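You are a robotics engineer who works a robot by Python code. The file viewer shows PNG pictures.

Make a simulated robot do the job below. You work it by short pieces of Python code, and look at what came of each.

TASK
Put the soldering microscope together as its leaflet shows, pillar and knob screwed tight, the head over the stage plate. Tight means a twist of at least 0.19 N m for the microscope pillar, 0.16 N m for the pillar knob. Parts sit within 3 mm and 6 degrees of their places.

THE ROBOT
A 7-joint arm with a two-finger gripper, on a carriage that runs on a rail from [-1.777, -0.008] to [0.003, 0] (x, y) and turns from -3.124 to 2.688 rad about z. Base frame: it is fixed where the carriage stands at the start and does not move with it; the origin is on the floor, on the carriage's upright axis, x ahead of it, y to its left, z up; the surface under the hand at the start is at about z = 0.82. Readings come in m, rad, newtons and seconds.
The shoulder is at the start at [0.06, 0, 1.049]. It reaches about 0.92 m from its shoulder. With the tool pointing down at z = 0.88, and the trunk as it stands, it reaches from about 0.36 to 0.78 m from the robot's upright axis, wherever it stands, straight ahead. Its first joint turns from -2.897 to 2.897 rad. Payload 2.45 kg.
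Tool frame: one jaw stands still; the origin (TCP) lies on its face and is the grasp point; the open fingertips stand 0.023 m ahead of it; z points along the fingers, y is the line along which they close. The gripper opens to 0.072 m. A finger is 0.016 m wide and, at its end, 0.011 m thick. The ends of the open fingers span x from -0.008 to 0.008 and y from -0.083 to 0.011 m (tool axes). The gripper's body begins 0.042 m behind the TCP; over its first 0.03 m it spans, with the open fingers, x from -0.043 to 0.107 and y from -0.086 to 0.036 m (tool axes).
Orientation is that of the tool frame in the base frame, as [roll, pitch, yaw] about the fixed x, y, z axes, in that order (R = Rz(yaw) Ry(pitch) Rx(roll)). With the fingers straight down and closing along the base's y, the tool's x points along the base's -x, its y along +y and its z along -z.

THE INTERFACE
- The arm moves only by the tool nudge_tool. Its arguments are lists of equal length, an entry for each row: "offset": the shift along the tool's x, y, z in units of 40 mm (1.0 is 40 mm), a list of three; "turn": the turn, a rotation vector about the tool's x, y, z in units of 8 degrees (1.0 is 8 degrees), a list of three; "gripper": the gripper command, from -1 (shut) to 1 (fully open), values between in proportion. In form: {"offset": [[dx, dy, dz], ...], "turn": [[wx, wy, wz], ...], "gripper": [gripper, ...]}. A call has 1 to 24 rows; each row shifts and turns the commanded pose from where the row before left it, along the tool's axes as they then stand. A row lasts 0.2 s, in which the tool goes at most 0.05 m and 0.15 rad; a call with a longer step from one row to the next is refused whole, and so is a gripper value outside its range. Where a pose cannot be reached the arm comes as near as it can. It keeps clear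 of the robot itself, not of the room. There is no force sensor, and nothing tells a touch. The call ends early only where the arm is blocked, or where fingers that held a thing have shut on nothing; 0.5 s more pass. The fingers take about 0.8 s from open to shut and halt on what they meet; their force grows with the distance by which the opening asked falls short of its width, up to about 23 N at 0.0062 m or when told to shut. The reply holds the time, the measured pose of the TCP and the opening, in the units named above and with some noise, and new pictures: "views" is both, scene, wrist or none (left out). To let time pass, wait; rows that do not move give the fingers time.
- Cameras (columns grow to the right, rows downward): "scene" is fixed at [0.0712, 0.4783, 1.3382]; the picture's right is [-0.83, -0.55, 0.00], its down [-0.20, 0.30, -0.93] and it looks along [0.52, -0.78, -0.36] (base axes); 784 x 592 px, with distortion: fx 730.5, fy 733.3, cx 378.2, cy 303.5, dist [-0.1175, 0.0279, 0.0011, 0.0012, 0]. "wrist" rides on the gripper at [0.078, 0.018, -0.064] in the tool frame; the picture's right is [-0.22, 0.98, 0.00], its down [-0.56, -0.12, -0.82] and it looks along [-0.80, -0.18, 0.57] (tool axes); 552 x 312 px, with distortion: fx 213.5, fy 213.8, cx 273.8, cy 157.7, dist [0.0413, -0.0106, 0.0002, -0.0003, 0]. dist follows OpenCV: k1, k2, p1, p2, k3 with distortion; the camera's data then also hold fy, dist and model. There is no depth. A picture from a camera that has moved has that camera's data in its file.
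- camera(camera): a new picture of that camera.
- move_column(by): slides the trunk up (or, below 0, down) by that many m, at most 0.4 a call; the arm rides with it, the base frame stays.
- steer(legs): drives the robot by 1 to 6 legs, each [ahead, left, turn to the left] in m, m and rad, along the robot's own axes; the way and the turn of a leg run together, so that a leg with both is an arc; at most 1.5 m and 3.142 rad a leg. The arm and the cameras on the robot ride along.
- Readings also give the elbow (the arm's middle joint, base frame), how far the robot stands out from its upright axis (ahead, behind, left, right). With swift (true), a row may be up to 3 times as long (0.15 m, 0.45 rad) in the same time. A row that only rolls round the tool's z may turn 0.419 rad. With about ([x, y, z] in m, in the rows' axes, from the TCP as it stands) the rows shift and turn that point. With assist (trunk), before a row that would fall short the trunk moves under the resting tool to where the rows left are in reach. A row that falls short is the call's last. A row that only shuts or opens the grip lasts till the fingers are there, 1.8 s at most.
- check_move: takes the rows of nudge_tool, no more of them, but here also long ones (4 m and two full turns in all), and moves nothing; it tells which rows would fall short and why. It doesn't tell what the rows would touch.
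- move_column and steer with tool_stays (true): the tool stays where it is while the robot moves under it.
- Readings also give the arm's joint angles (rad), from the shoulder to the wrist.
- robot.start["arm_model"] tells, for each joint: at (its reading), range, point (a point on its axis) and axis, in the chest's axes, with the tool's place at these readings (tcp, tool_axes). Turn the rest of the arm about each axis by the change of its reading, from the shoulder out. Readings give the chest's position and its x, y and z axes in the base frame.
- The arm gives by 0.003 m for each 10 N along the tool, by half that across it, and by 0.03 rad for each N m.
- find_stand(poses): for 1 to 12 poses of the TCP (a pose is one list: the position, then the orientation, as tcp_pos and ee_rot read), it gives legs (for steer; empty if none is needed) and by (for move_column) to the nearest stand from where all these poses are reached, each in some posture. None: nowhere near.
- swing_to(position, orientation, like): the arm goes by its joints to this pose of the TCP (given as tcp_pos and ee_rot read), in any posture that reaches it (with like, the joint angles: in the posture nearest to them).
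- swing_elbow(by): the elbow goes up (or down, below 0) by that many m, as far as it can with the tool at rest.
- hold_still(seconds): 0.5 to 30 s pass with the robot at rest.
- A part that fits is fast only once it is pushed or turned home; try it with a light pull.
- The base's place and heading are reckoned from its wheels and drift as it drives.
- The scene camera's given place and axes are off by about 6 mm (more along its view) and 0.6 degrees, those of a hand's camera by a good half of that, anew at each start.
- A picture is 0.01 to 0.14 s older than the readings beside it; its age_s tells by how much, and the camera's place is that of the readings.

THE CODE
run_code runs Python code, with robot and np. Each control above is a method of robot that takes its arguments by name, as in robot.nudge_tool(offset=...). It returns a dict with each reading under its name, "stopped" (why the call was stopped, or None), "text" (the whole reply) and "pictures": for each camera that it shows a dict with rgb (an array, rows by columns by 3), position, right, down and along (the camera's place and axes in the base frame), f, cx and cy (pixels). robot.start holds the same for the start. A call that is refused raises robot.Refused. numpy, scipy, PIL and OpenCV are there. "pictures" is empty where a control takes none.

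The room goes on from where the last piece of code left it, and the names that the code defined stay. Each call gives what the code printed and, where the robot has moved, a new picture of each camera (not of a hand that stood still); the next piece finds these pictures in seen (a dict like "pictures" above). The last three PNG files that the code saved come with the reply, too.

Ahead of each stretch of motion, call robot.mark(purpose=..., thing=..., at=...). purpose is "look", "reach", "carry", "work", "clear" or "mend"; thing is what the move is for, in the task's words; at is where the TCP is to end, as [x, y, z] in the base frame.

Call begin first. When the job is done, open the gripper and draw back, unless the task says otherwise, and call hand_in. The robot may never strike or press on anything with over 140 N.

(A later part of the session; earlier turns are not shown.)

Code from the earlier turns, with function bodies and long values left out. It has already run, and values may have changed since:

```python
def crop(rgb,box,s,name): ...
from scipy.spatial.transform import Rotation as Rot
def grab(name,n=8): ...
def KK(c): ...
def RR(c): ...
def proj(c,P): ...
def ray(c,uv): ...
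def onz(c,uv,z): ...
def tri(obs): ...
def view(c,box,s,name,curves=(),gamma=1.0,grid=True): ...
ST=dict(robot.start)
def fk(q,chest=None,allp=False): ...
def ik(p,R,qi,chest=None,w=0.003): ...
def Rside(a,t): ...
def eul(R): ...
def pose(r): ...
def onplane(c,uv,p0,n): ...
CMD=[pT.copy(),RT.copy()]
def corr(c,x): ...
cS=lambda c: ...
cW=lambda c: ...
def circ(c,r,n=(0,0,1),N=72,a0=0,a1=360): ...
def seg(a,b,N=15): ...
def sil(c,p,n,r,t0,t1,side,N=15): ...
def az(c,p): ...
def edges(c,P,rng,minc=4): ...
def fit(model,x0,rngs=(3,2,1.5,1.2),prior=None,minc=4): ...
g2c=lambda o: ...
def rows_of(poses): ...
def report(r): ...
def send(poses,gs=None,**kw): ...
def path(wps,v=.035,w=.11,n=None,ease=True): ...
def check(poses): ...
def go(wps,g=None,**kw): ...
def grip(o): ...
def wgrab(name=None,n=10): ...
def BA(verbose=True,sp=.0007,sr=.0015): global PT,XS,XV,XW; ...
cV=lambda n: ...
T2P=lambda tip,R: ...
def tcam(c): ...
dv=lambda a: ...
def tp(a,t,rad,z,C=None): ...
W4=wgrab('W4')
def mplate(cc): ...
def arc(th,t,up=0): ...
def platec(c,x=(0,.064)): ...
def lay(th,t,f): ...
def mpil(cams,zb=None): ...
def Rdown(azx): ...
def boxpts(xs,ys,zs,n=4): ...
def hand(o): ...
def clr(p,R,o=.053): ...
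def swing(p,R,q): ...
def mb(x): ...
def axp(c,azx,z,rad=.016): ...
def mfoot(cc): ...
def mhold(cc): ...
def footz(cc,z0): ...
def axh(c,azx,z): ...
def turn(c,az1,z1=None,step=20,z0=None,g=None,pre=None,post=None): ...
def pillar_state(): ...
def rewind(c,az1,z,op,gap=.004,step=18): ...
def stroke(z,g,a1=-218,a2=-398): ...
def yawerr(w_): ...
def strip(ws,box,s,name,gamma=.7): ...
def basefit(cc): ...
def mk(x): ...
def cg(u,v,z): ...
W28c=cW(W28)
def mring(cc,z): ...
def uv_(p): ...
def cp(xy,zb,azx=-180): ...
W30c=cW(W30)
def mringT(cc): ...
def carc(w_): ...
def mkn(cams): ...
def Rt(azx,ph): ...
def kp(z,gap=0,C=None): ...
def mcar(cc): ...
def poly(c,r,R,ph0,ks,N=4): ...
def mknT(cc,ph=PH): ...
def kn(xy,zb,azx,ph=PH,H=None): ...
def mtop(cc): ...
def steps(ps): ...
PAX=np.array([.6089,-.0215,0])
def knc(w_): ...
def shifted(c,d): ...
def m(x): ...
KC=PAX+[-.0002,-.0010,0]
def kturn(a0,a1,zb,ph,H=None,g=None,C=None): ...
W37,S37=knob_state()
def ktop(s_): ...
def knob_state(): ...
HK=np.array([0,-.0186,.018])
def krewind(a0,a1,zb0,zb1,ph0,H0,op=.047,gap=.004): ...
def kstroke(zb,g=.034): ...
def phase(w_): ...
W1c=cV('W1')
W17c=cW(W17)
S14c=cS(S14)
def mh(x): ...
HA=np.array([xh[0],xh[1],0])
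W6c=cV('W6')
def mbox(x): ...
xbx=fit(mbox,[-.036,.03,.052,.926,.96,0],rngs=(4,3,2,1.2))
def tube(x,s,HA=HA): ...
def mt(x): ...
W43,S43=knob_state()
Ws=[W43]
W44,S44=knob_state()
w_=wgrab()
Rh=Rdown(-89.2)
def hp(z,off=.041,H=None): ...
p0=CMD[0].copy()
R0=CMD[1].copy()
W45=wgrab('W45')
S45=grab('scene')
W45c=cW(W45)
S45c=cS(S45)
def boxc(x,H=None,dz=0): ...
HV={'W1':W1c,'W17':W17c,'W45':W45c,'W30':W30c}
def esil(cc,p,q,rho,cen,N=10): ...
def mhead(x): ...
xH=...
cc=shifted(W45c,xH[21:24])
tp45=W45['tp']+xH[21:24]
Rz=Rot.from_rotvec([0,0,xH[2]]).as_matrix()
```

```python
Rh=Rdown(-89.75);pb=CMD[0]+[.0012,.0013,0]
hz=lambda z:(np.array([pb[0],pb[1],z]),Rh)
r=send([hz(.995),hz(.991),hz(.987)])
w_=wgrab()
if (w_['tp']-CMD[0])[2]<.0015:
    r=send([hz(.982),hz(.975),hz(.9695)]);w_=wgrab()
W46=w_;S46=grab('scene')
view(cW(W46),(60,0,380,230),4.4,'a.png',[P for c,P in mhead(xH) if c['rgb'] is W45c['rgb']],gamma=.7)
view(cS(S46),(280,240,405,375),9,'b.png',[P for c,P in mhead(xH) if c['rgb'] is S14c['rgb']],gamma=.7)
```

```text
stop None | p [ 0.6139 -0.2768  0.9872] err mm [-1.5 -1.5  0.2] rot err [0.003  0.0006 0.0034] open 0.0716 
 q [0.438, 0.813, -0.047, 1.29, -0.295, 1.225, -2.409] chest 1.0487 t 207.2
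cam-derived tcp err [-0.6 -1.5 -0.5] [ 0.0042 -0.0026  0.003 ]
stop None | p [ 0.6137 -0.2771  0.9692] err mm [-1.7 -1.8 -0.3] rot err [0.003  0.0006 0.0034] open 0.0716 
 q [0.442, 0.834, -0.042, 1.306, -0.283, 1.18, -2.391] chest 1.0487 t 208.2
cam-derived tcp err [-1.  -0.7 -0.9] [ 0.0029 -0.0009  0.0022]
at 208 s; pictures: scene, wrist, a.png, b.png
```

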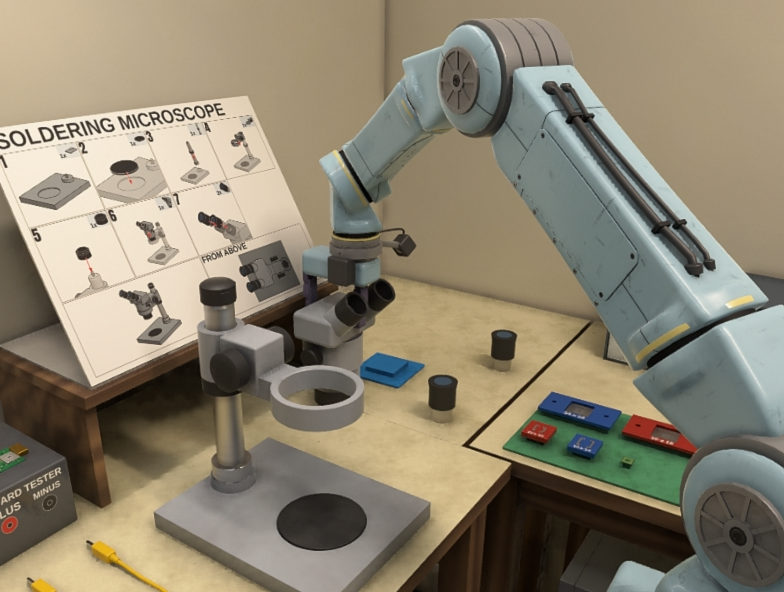

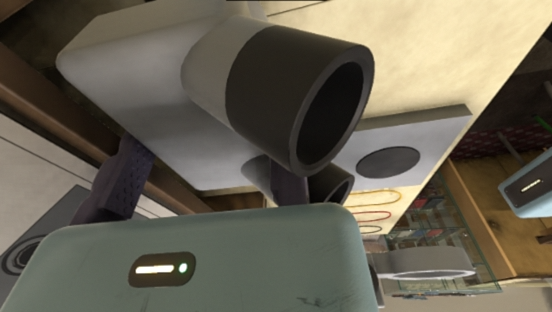

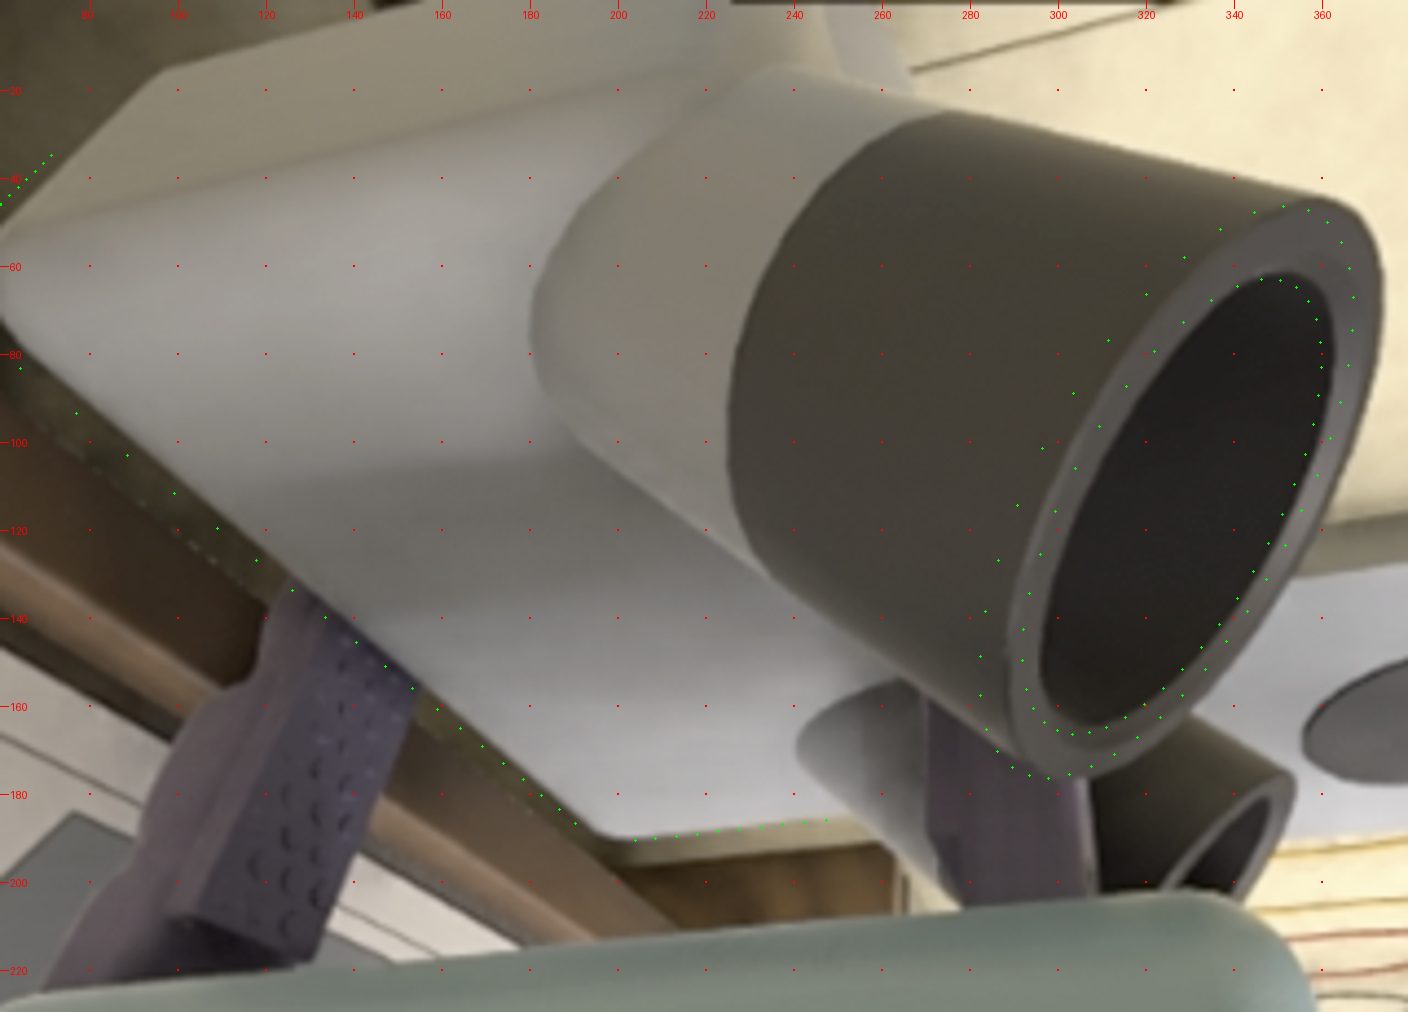

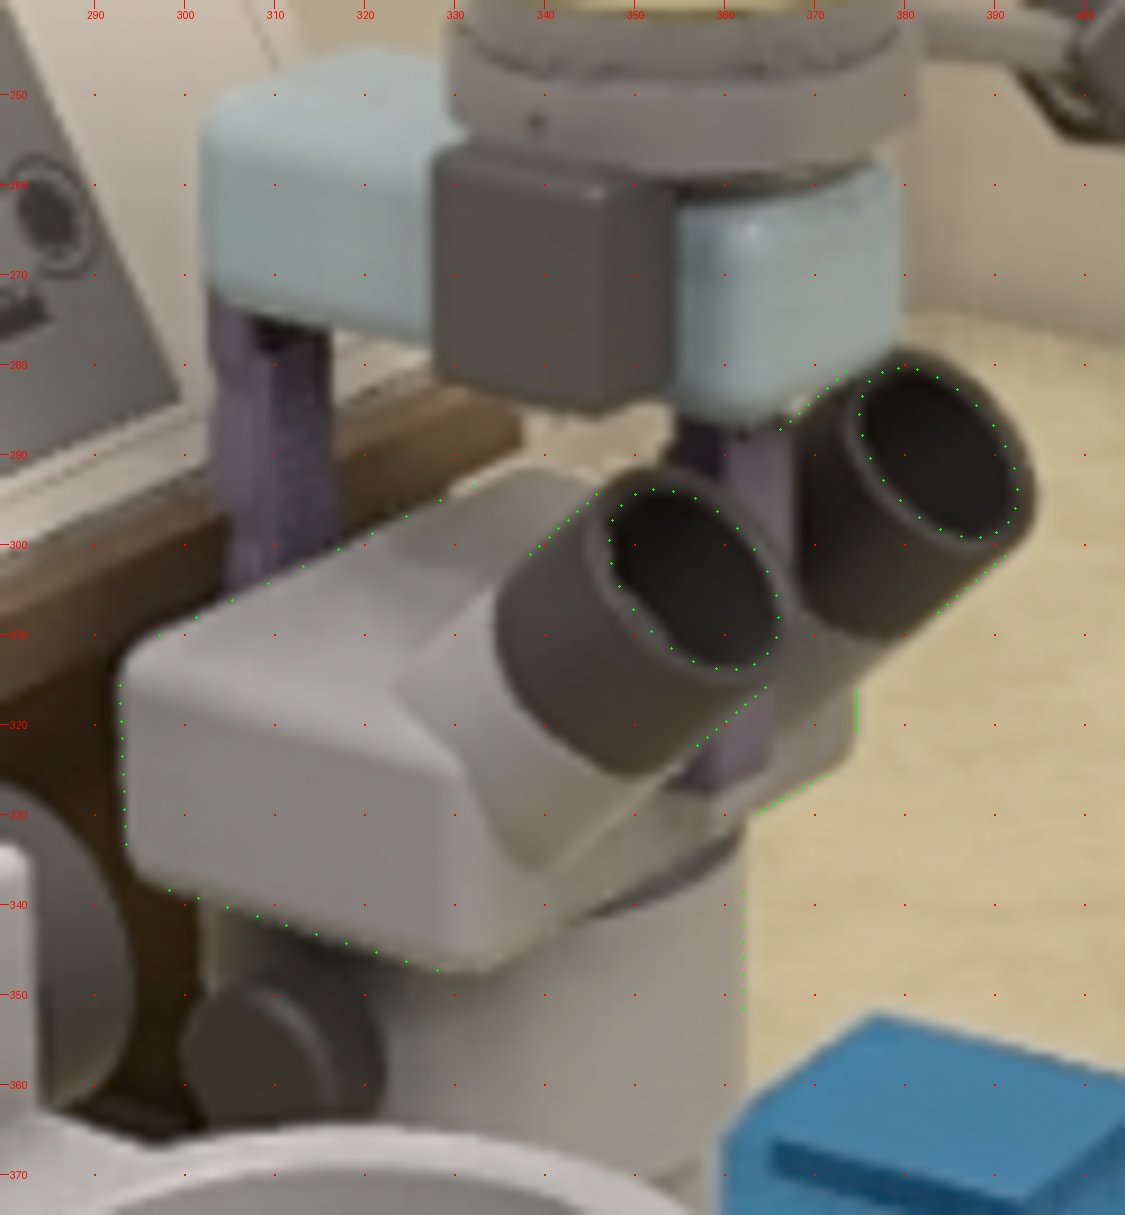

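```python
r=grip(0.0);W47=wgrab('W47');S47=grab('scene')
R_ht=Rdown(-90).T   # head axes in the tool frame, nominal
def mheadT(cc):
    def m(x):
        Rr=Rot.from_rotvec(x[3:6]).as_matrix()@R_ht;o=np.array(x[:3])
        _,_,_,x0,x1,hy,z0,z1,rho,tx,ty,tz,ta,ro,ri=xH[:15];T=lambda a,b,c:o+Rr@np.array([a,b,c-z1])
        a0,a1,h,b0,b1=x0+rho,x1-rho,hy-rho,z0+rho,z1-rho;cen=T((x0+x1)/2,0,(z0+z1)/2);E=lambda p,q:(cc,esil(cc,T(*p),T(*q),rho,cen))
        n=Rr@np.array([-np.cos(np.pi/4),0,np.sin(np.pi/4)]);c=T(tx,-ty,tz)
        return [E((a1,-h+.002,b1),(a1,-.015,b1)),E((a1,0.012,b1),(a1,h-.002,b1)),E((a1-.002,h,b1),(-.012,h,b1)),E((a1,-h,b0),(a1,-h,b1)),(cc,circ(c,ri,n,N=40,a0=0,a1=350)),(cc,sil(cc,c,n,ro,-.02,-.003,1,8)),(cc,sil(cc,c,n,ro,-.02,-.003,-1,8))]
    return m
hh0=fit(mheadT(tcam(W47)),[0,-.0395,.0015,0,0,0],rngs=(5,4,3,2,1.2),prior=lambda x:x[3:]/.01)
p0=CMD[0].copy()
robot.mark(purpose='carry',thing='microscope head',at=[.4395,-.0213,1.09])
r=send([(p0+[0,0,.004],Rh),(p0+[-.003,0,.013],Rh),(p0+[-.012,0.001,.027],Rh),(p0+[-.02,0.002,.036],Rh)])
W48=wgrab();hh1=fit(mheadT(tcam(W48)),hh0,rngs=(5,4,3,2,1.2),prior=lambda x:x[3:]/.01)
view(tcam(W48),(40,0,380,230),4,'a.png',[P for c,P in mheadT(tcam(W48))(hh1)],gamma=.7)
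```

```text
stop None | p [ 0.6141 -0.277   0.9694] err mm [-1.3 -1.7 -0.1] rot err [0.003  0.0026 0.0034] open 0.0697 
 q [0.44, 0.834, -0.042, 1.304, -0.284, 1.182, -2.391] chest 1.0487 t 209.3
cam-derived tcp err [-0.5 -0.5 -0.6] [ 0.0025 -0.0003  0.0014]
fit [-0.0003 -0.0399  0.0024 -0.0005 -0.0001  0.    ] | rms [(10, 0.1), (10, 0.1), (10, 0.19), (10, 0.09), (34, 0.44), (8, 0.4), None]
stop None | p [ 0.595  -0.2751  1.0054] err mm [-0.4 -1.8 -0.1] rot err [0.0039 0.0136 0.0015] open 0.0697 
 q [0.431, 0.749, -0.073, 1.36, -0.284, 1.23, -2.431] chest 1.0486 t 210.7
cam-derived tcp err [-0.1 -2.  -0.4] [0.0018 0.0111 0.0029]
fit [-0.0003 -0.0399  0.0024 -0.0005 -0.0005 -0.0006] | rms [(10, 0.07), (10, 0.06), (10, 0.17), (10, 0.06), (32, 0.32), (8, 0.25), None]
at 211 s; pictures: scene, wrist, a.png
```

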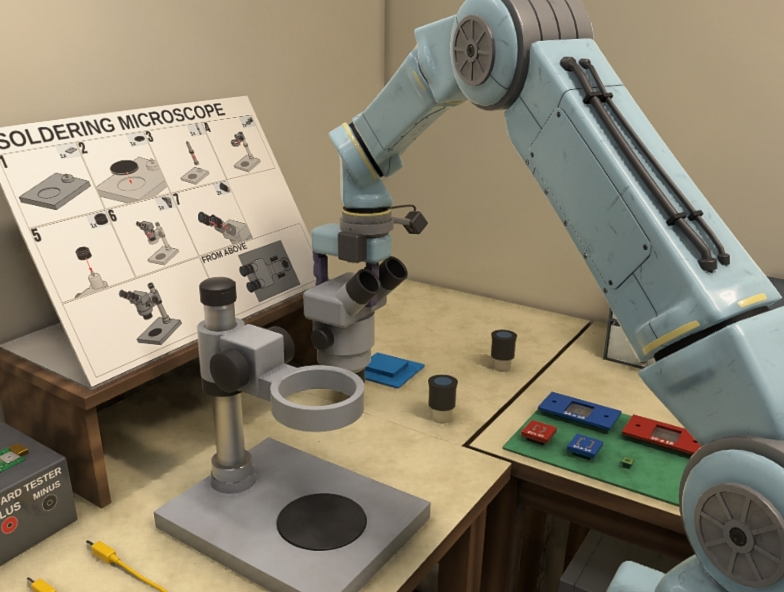

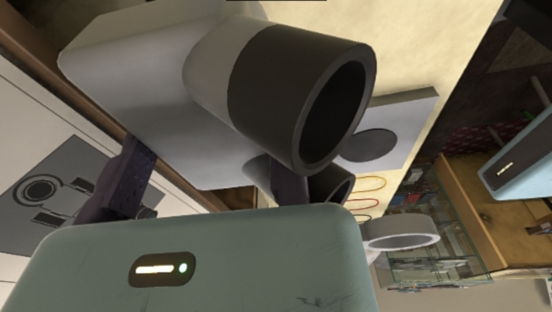

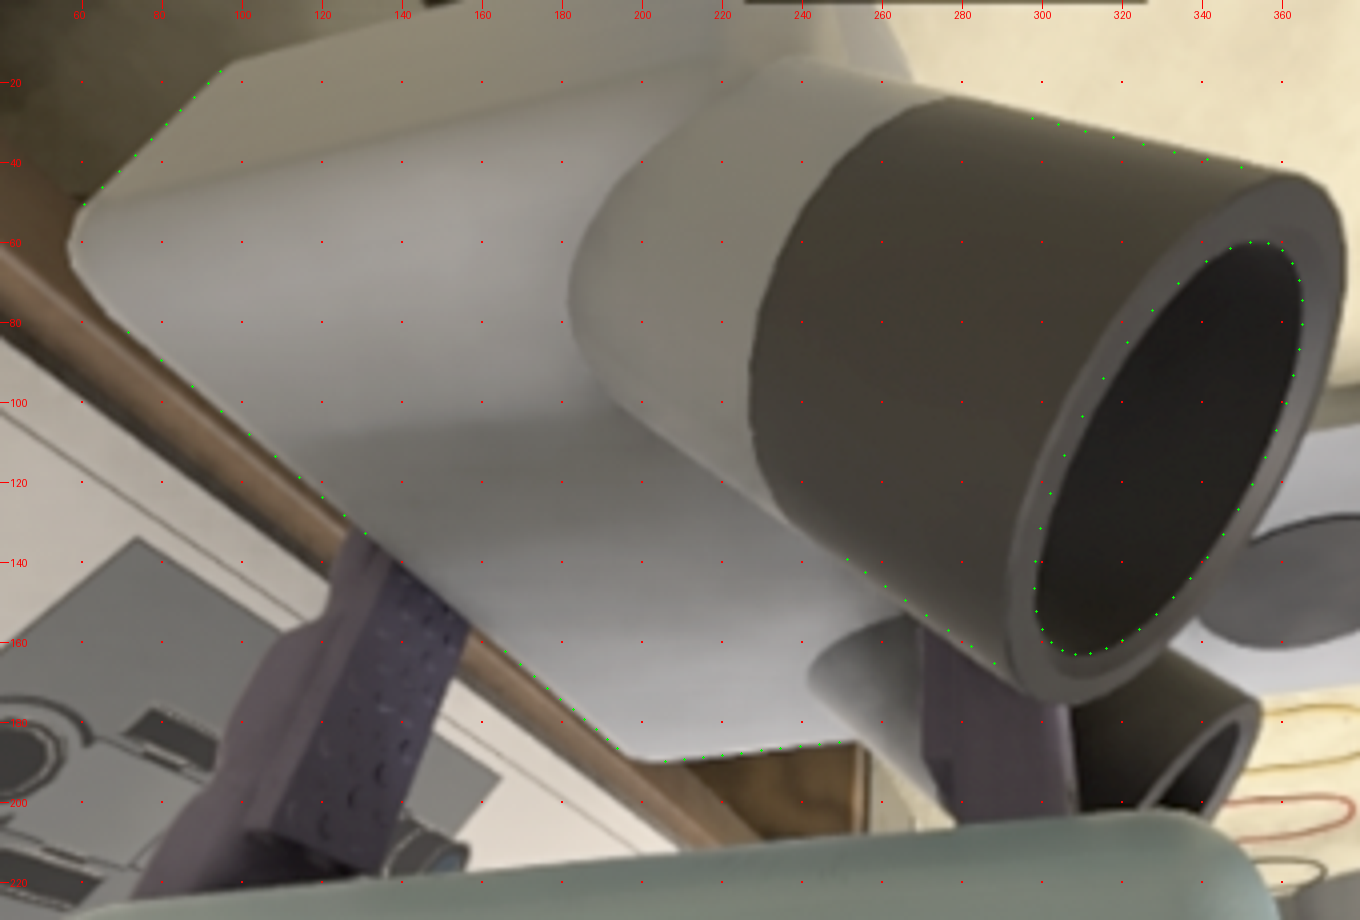

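```python
S47c=cS(S47)
def m(x):
    g=np.array([PAX[0]-.13*np.cos(x[0]),PAX[1]-.13*np.sin(x[0]),x[1]]);cc=S47c;a=az(cc,g)
    return [(cc,circ(g-[0,0,.022],x[2],a0=a-85,a1=a+85,N=40)),(cc,circ(g,x[2]-.0005,a0=a+95,a1=a+200,N=25)),(cc,circ(g,x[2]-.0005,a0=a-70,a1=a+70,N=25))]
xg=fit(m,[0,1.002,.046]);RG=np.array([PAX[0]-.13*np.cos(xg[0]),PAX[1]-.13*np.sin(xg[0]),xg[1]]);print(RG)
CMD[0]=CMD[0]+[-.0006,-.0012,-.0002]
HS=np.array([-.0003,-.0399,.1144]);Rnom=Rdown(-90+np.degrees(xg[0]));Rcmd=Rot.from_rotvec([-.0025,-.011,-.002]).as_matrix()@Rnom
def hd(xy,zs): return (np.array([xy[0],xy[1],zs])-Rnom@HS,Rcmd)
robot.mark(purpose='carry',thing='microscope head',at=hd(RG,.977)[0].tolist())
r=go([hd([.545,-.225],1.025),hd([.485,-.11],1.068),hd(RG+[0,-.004,0],1.058),hd(RG,1.04),hd(RG,1.014)],v=.021)
W49=wgrab('W49');S49=grab('scene');S49c=cS(S49);hh1=fit(mheadT(tcam(W49)),hh0,rngs=(5,4,3,2,1.2),prior=lambda x:x[3:]/.01)
def headc(w_):
    b=w_['tp']+w_['tR']@HS;n=-w_['tR'][:,2];return [circ(b,.0379,n),circ(b+.0258*n,.0423,n)]
print('spigot',W49['tp']+W49['tR']@HS,-W49['tR'][:,2])
view(S49c,(250,280,390,440),8,'a.png',headc(W49)+[circ(RG,.046)],gamma=.8)
```

```text
fit [0.0039 1.0023 0.0468] | rms [(38, 0.64), (25, 0.4), (25, 0.35)]
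[ 0.4789 -0.022   1.0023]
stop None | p [ 0.4393 -0.0214  1.1285] err mm [0.3 1.1 0.1] rot err [ 0.0005  0.0044 -0.0001] open 0.0697 
 q [0.147, 0.11, 0.099, 2.016, -0.34, 1.185, -1.939] chest 1.0486 t 215.7
cam-derived tcp err [ 1.2  1.6 -1.4] [0.0019 0.0027 0.002 ]
fit [-0.0003 -0.0398  0.0024 -0.0013  0.0018 -0.0021] | rms [(10, 0.14), (9, 0.19), (10, 0.18), (10, 0.13), (34, 0.44), (8, 0.12), (2, 0.38)]
spigot [ 0.4806 -0.0207  1.0137] [-0.0083  0.0006  1.    ]
at 216 s; pictures: scene, wrist, a.png
```

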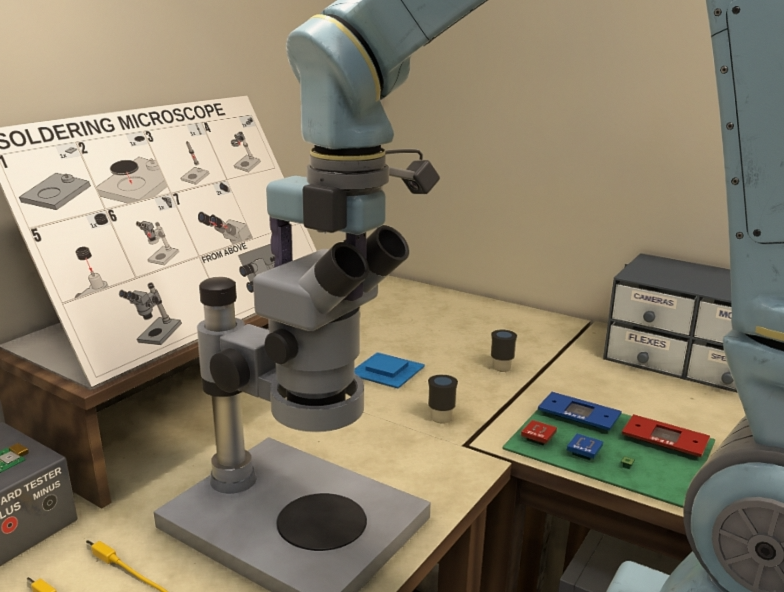

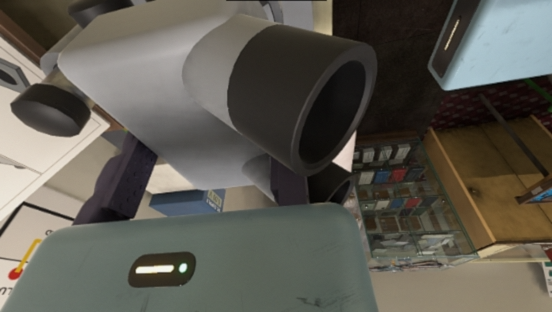

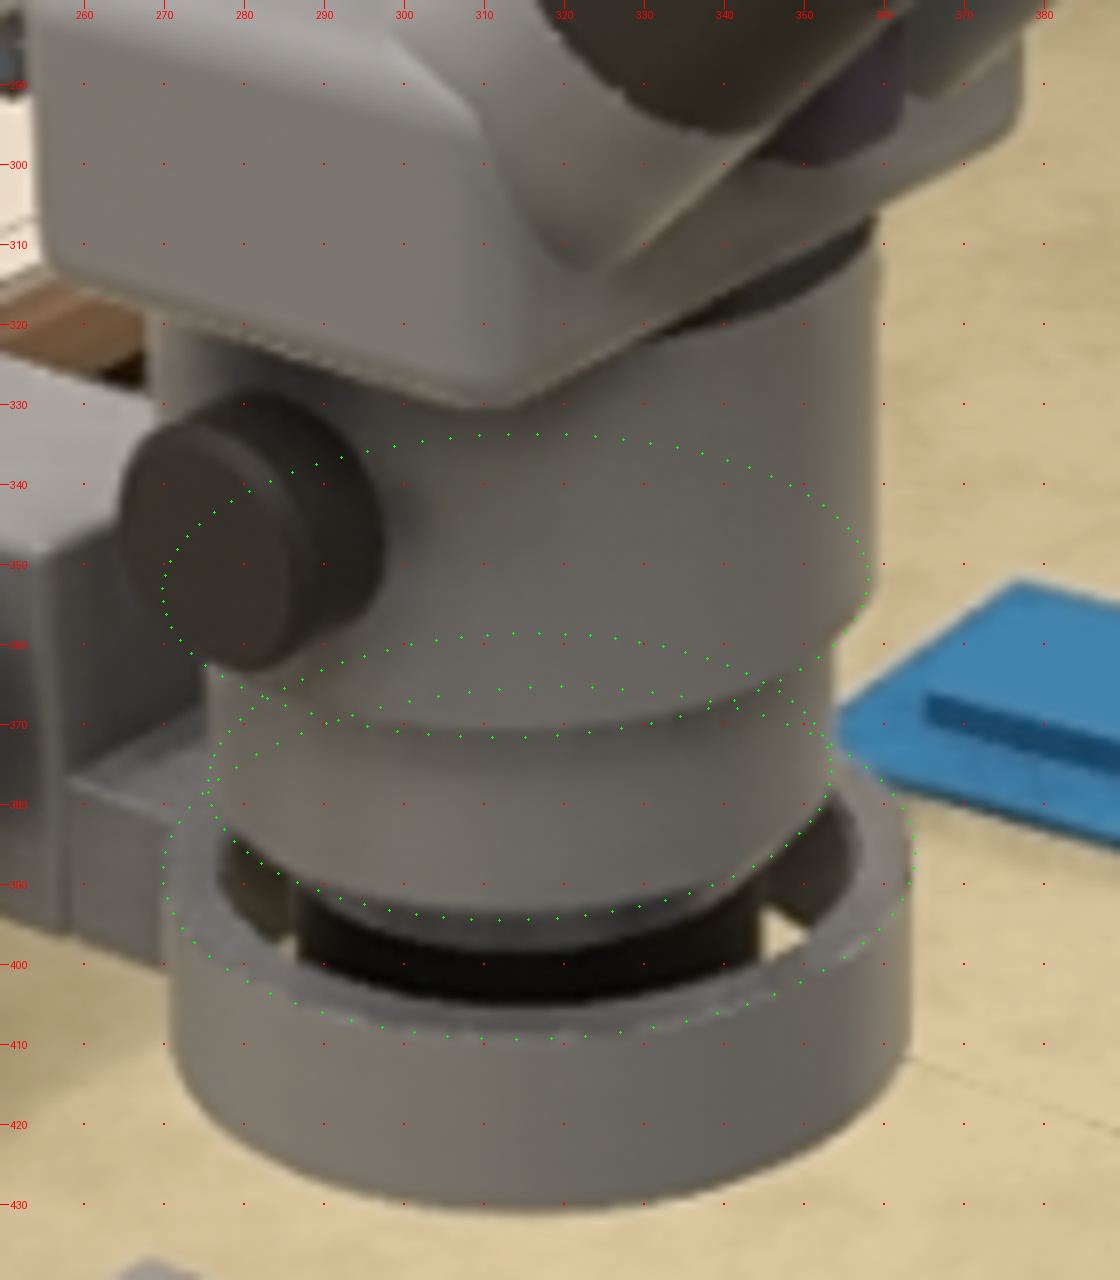

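```python
Rcmd=Rot.from_rotvec([-.002,-.006,-.002]).as_matrix()@Rnom;RG2=RG+[-.001,-.0011,0]
r=send([hd(RG2,z) for z in (1.011,1.006,1.000,.995)])
if pose(r)[0][2]-CMD[0][2]<.002:
    ps=[hd(RG2,z) for z in (.990,.984,.979)]
    Rcmd=Rot.from_rotvec([-.002,-.002,-.002]).as_matrix()@Rnom
    r=send(ps+[hd(RG2,.9755)])
W50=wgrab('W50');S50=grab('scene');S50c=cS(S50);hh1=fit(mheadT(tcam(W50)),hh0,rngs=(5,4,3,2,1.2),prior=lambda x:x[3:]/.01)
print('spigot',W50['tp']+W50['tR']@HS,-W50['tR'][:,2])
view(S50c,(250,280,390,460),7,'a.png',headc(W50)[1:]+[circ(RG,.046)],gamma=.8)
```

```text
stop None | p [ 0.4377 -0.0234  1.1086] err mm [-0.3  0.2 -0.8] rot err [-0.      0.0064  0.0019] open 0.0697 
 q [0.15, 0.131, 0.098, 2.053, -0.319, 1.121, -1.923] chest 1.0486 t 217.0
stop None | p [ 0.4363 -0.0236  1.0903] err mm [-1.7 -0.   0.4] rot err [ 0.002  -0.0056 -0.0001] open 0.0697 
 q [0.148, 0.152, 0.096, 2.091, -0.297, 1.044, -1.895] chest 1.0487 t 218.0
cam-derived tcp err [ 0.5  1.1 -0.2] [ 0.0041 -0.0076 -0.0005]
fit [-0.0003 -0.0399  0.0024 -0.0022  0.0004  0.0003] | rms [(6, 0.34), (10, 0.69), (10, 0.21), (10, 0.15), (33, 0.37), (8, 0.19), (2, 0.78)]
spigot [ 0.4784 -0.0224  0.976 ] [-0.0096 -0.0021  1.    ]
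at 218 s; pictures: scene, wrist, a.png
```

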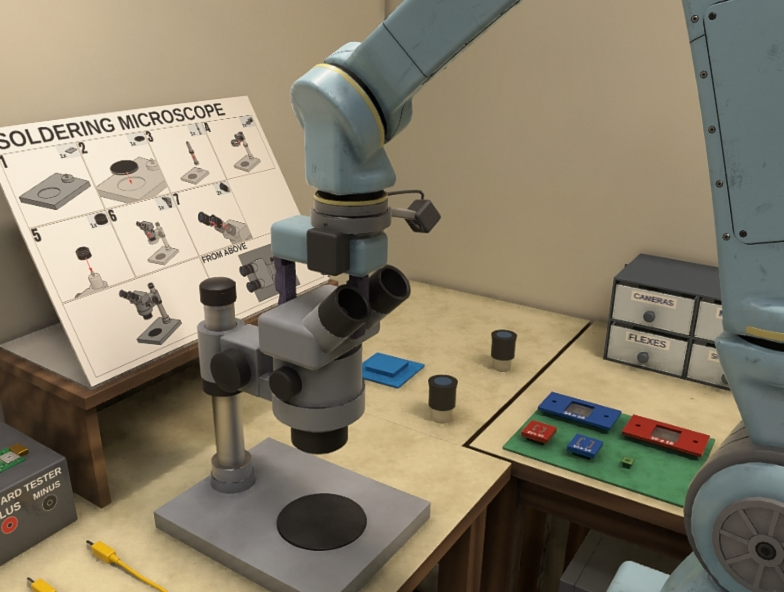

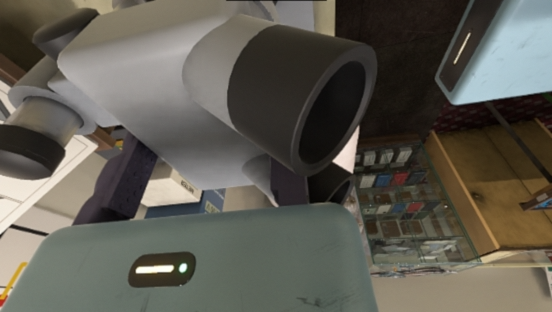

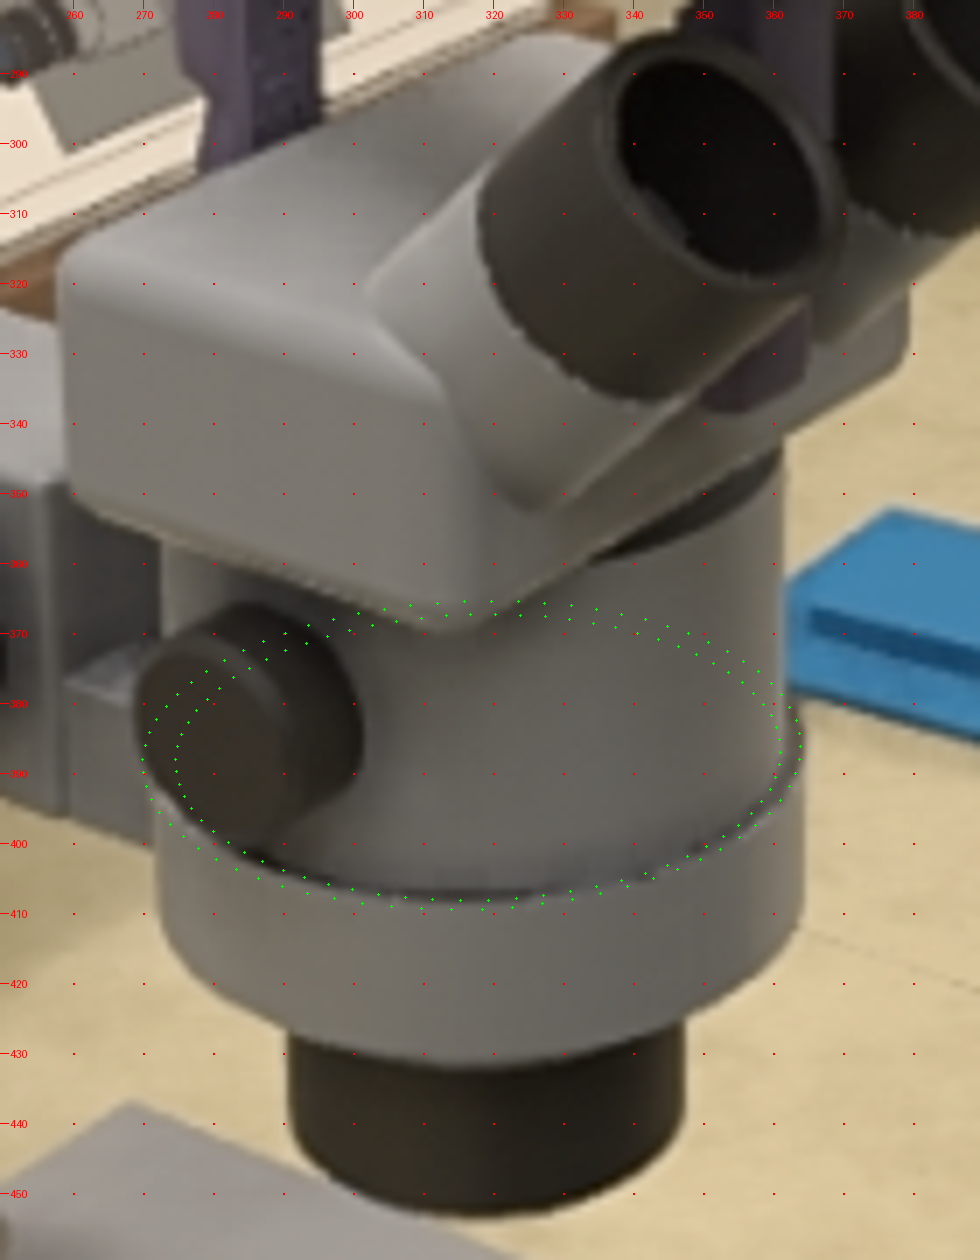

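```python
Rcmd=Rot.from_rotvec([-.004,.004,-.002]).as_matrix()@Rnom;RG2=RG2+[.0007,.0008,0]
robot.mark(purpose='work',thing='microscope head',at=hd(RG2,.972)[0].tolist())
r=send([hd(RG2,.974),hd(RG2,.9718)]);w_=wgrab();print('spigot',w_['tp']+w_['tR']@HS,-w_['tR'][:,2])
robot.mark(purpose='clear',thing='microscope head',at=hd(RG2,1.04)[0].tolist())
Rcmd=Rot.from_rotvec([-.004,.002,-.002]).as_matrix()@Rnom
r=send([hd(RG2,.975),hd(RG2,.975),hd(RG2+[-.0008,0,0],.979),hd(RG2+[-.0008,0,0],.990),hd(RG2+[-.0008,0,0],1.004)],[0,.072,.072,.072,.072])
W51=wgrab('W51');S51=grab('scene');S51c=cS(S51);W51c=cW(W51)
def mep(cams):
    def m(x):
        p=np.array([x[0],x[1],0]);out=[]
        for cc in cams:
            a=az(cc,p);out+=[(cc,circ(p+[0,0,x[2]],x[3],N=30,a0=0,a1=348)),(cc,circ(p+[0,0,x[2]],x[4],N=20,a0=a+100,a1=a+260)),(cc,circ(p+[0,0,x[5]],x[6],N=20,a0=a-75,a1=a+75)),(cc,sil(cc,p,[0,0,1],x[6],.845,.862,1,8)),(cc,sil(cc,p,[0,0,1],x[6],.845,.862,-1,8))]
        return out
    return m
W4c=cW(W4)
xe1=fit(mep([S51c,W28c,W6c]),[.499,-.318,.8773,.012,.021,.84,.018])
xe2=fit(mep([S51c,cW(W37)]),np.r_[.499,-.512,xe1[2:]],prior=lambda x:(x[2:]-xe1[2:])/.0001)
view(W28c,(0,55,130,170),10,'a.png',[P for c,P in mep([W28c])(xe1)]+[circ([xe1[0],xe1[1],.8203],.015)],gamma=.6)
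```

```text
stop None | p [ 0.4362 -0.0231  1.09  ] err mm [-2.5 -0.3  3.8] rot err [ 0.006  -0.0126 -0.0041] open 0.0697 
 q [0.148, 0.154, 0.098, 2.091, -0.295, 1.04, -1.89] chest 1.0488 t 218.6
cam-derived tcp err [-0.1  1.3  3.2] [ 0.0063 -0.0145 -0.0046]
spigot [ 0.4785 -0.0218  0.9757] [-0.0105 -0.0023  0.9999]
stop None | p [ 0.4386 -0.0221  1.1173] err mm [ 0.7  0.7 -1.1] rot err [-0.005   0.0026 -0.0032] open 0.0719 
 q [0.143, 0.124, 0.099, 2.032, -0.342, 1.162, -1.918] chest 1.0486 t 220.0
cam-derived tcp err [1.7 1.6 0.1] [-0.0045  0.0012 -0.0028]
fit [ 0.4984 -0.3171  0.8778  0.012   0.0201  0.8418  0.0187] | rms [(30, 0.14), (20, 0.21), (20, 0.13), (8, 0.12), (8, 0.19), (30, 0.23), (20, 0.22), (20, 0.22), (8, 0.35), (8, 0.24), (30, 0.34), (18, 0.39), (20, 0.32), (8, 0.63), (8, 0.35)]
fit [ 0.4968 -0.5106  0.8778  0.012   0.02    0.8418  0.0187] | rms [(25, 0.16), (20, 0.11), (20, 0.17), (8, 0.15), (8, 0.23), (17, 0.3), (20, 0.42), (20, 0.15), (8, 0.36), (8, 0.12)]
at 220 s; pictures: scene, wrist, a.png
```

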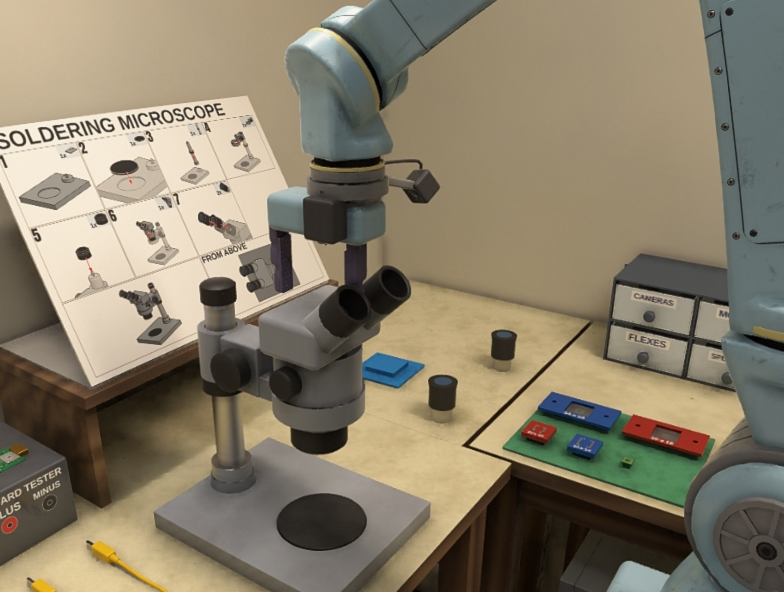

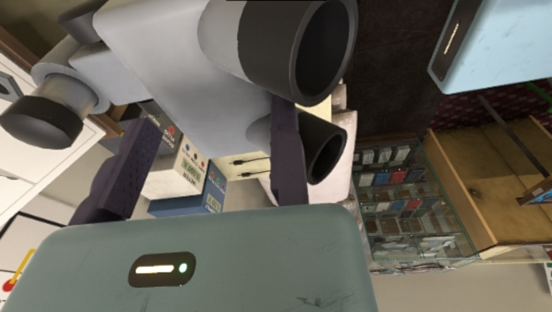

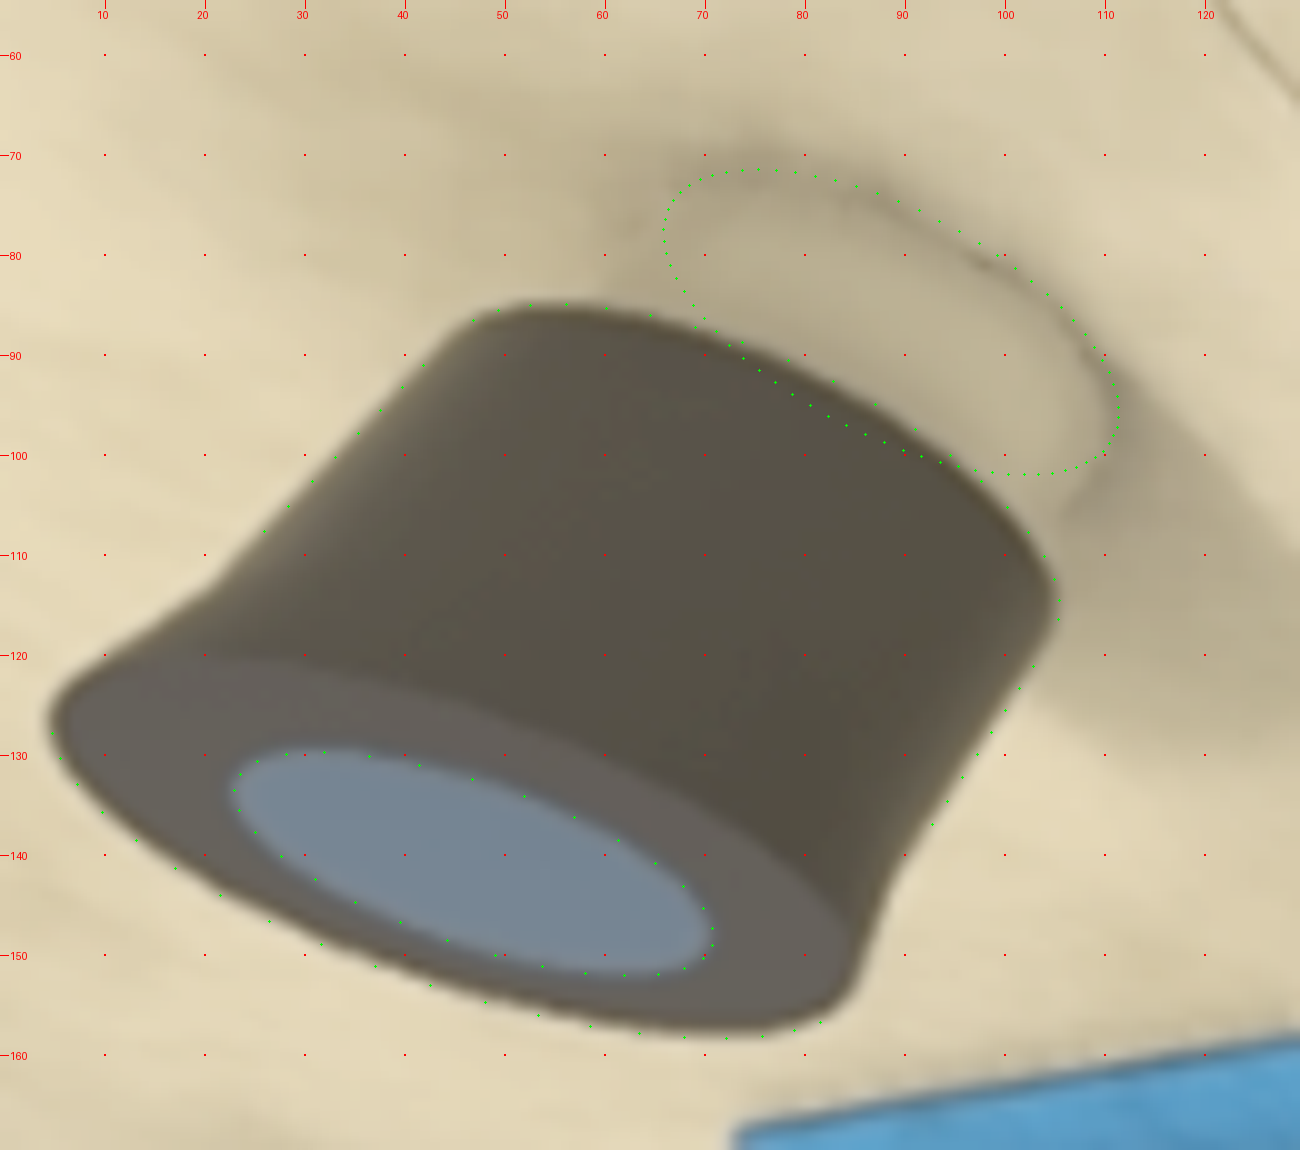

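```python
def headpose(x):
    Rr=Rot.from_rotvec(x[3:6]).as_matrix();return np.array(x[:3]),Rr
def tubeW(x,s):
    o,Rr=headpose(x);return o+Rr@np.array([xH[9],s*xH[10],xH[11]-xH[7]]),Rr@np.array([-np.cos(np.pi/4),0,np.sin(np.pi/4)])
def mheadS(cc,x,mouths=(1,-1)):
    o,Rr=headpose(x);_,_,_,x0,x1,hy,z0,z1,rho,tx,ty,tz,ta,ro,ri=xH[:15];T=lambda a,b,c:o+Rr@np.array([a,b,c-z1])
    a0,a1,h,b0,b1=x0+rho,x1-rho,hy-rho,z0+rho,z1-rho;cen=T((x0+x1)/2,0,(z0+z1)/2);E=lambda p,q:(cc,esil(cc,T(*p),T(*q),rho,cen));b=T(0,0,.8205);a=az(cc,b)
    out=[E((a1,h,b0),(a1,h,b1)),E((a1,h-.003,b1),(a1,-h+.01,b1)),E((a0+.002,h,b0),(a1-.002,h,b0)),E((a0,-h,b0),(a0,-h,b0+.007)),E((a0,-h+.002,b0),(a0,-.025,b0)),(cc,circ(b,.028,Rr[:,2],a0=a-80,a1=a+80,N=25))]
    for s in (1,-1):
        c,n=tubeW(x,s);out+=[(cc,sil(cc,c,n,ro,-.02,-.003,1,8)),(cc,sil(cc,c,n,ro,-.02,-.003,-1,8))]
        if s in mouths: out+=[(cc,circ(c,ri,n,N=24,a0=0,a1=345))]
    return out
def m(x):
    cc=shifted(W51c,x[6:9]);c,n=tubeW(x,-1);o,Rr=headpose(x);_,_,_,x0,x1,hy,z0,z1,rho,tx,ty,tz,ta,ro,ri=xH[:15];T=lambda a,b,c:o+Rr@np.array([a,b,c-z1])
    a0,a1,h,b0,b1=x0+rho,x1-rho,hy-rho,z0+rho,z1-rho;cen=T((x0+x1)/2,0,(z0+z1)/2);E=lambda p,q:(cc,esil(cc,T(*p),T(*q),rho,cen))
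    return mheadS(S51c,x)+[E((a1,-h+.002,b1),(a1,-.015,b1)),E((a1,0.012,b1),(a1,h-.002,b1)),E((a1-.002,h,b1),(-.012,h,b1)),(cc,circ(c,ri,n,N=40,a0=0,a1=350))]
xM=fit(m,[.478,-.0218,1.088,0,-.005,0.002,0,0,0],rngs=(5,4,3,2,1.2),prior=lambda x:np.r_[x[6:]/.0008,x[3:5]/.01])
print(tubeW(xM,1),tubeW(xM,-1))
view(S51c,(250,255,420,460),6,'a.png',[P for c,P in mheadS(S51c,xM)],gamma=.7)
for s in (1,-1):
    c,n=tubeW(xM,s);R=Rside(0,45)
    for d in (.027,.06): print(ik(c+d*n+.02*R[:,1],R,np.array([0.1,-.1,0.05,2.4,-.1,.4,-1.7])))
```

```text
fit [ 0.4782 -0.0238  1.0886  0.0009 -0.0081 -0.0003 -0.     -0.0007  0.0013] | rms [(10, 0.41), (7, 0.17), (10, 0.17), (10, 0.11), (10, 0.13), (25, 0.27), (8, 0.4), (8, 0.2), (24, 0.13), (8, 0.35), (8, 0.2), (24, 0.21), (10, 0.67), (10, 0.27), (10, 0.23), (36, 0.29)]
(array([0.4129, 0.0083, 1.1131]), array([-0.7128, -0.0005,  0.7014])) (array([ 0.4129, -0.056 ,  1.1131]), array([-0.7128, -0.0005,  0.7014]))
(array([ 0.086 , -0.2417,  0.1098,  2.5656,  0.0561,  0.0632, -1.6253]), np.float64(0.01367744731722138))
(array([ 0.0684, -0.3594,  0.0877,  2.5656,  0.022 ,  0.1955, -1.6584]), np.float64(0.011805542490585843))
(array([-0.3903, -0.2684, -0.5474,  2.5656, -0.0079,  0.0542, -1.7872]), np.float64(0.009193006758711968))
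(array([-0.208 , -0.3698, -0.379 ,  2.5656,  0.0049,  0.1844, -1.8664]), np.float64(0.007335384751069488))
at 220 s; pictures: a.png
```

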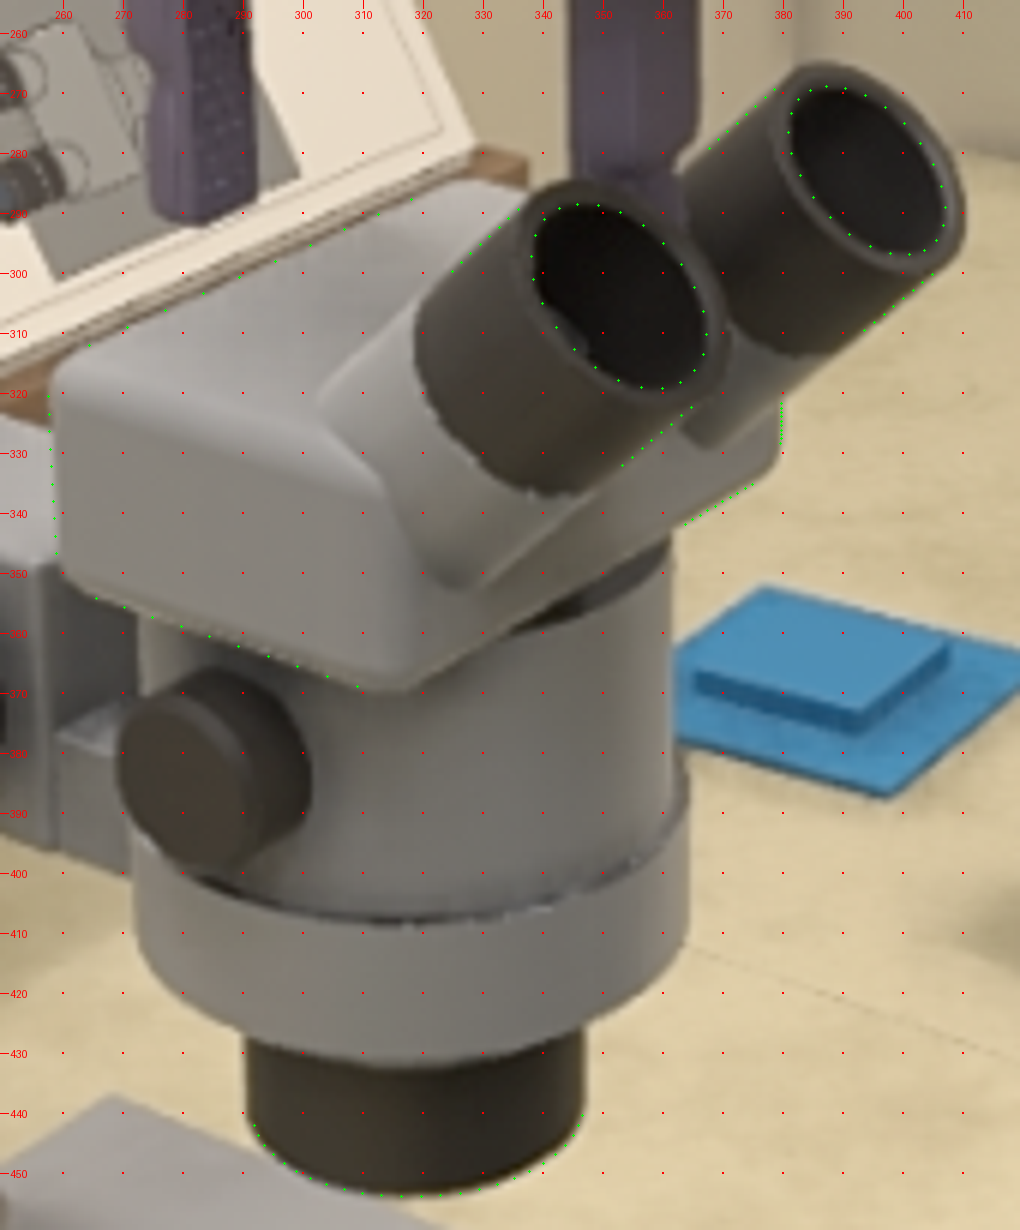

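```python
E1=np.array([xe1[0],xe1[1],0]);E2=np.array([xe2[0],xe2[1],0]);Re=Rdown(-90)
def ep(C,z,gap=0,R=None): 
    R=Re if R is None else R
    return (C+(.020+gap)*R[:,1]+[0,0,z],R)
robot.mark(purpose='reach',thing='eyepiece',at=ep(E1,.868)[0].tolist())
p0=CMD[0].copy()
r=go([(p0+[0,0,.035],Re),(p0+[.001,-.02,.048],Re),(p0+[.008,-.10,.048],Re),([.468,-.29,1.09],Re),ep(E1,1.055,.005)],g=.052,v=.03)
r=robot.move_column(by=-.15);ST.update(r);print(r['text'])
CMD[0]=CMD[0]+[0,0,-.15];report(r)
W52=wgrab('W52');W52c=cW(W52);S52=grab('scene')
xe=fit(mep([W52c]),xe1,prior=lambda x:(x[2:]-xe1[2:])/np.array([.001,.0001,.0002,.001,.0002]))
view(W52c,(170,0,320,140),8,'a.png',[P for c,P in mep([W52c])(xe)],gamma=.6)
```

```text
stop None | p [ 0.473  -0.3176  1.055 ] err mm [-0.4 -0.5  0. ] rot err [ 0.      0.0006 -0.0022] open 0.0521 
 q [0.592, 0.506, -0.089, 1.653, -0.264, 1.154, -2.581] chest 1.0486 t 223.3
clock: 225.6
tcp_pos: [0.4742, -0.317, 0.9065]
ee_rot: [-3.14, -0.001, -1.573]
opening: 0.0521
joint angles: [0.569, 0.508, -0.12, 1.656, -0.244, 1.15, -2.597]
elbow: [0.2493, -0.1277, 1.2372]
trunk travel left (down, up): [-0.382, 0.208]
robot x, y, heading: [0.0005, 0.0023, -0.002]
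stands out: [0.552, 1.988, 0.219, 0.424]
chest position: [0.0005, 0.0001, 0.8996]
chest axes: [[1.0, 0.0, 0.0], [0.0, 1.0, 0.0], [0.0, 0.0, 1.0]]
stop None | p [ 0.4742 -0.317   0.9065] err mm [0.8 0.1 1.5] rot err [-0.001  -0.0016 -0.0022] open 0.0521 
 q [0.569, 0.508, -0.12, 1.656, -0.244, 1.15, -2.597] chest 0.8996 t 225.6
cam-derived tcp err [0.2 0.7 1.9] [-0.001  -0.0023  0.0006]
fit [ 0.4982 -0.3179  0.878   0.012   0.0201  0.8419  0.0187] | rms [(30, 0.15), (20, 0.11), (20, 0.08), (8, 0.09), (8, 0.14)]
at 226 s; pictures: scene, wrist, a.png
```

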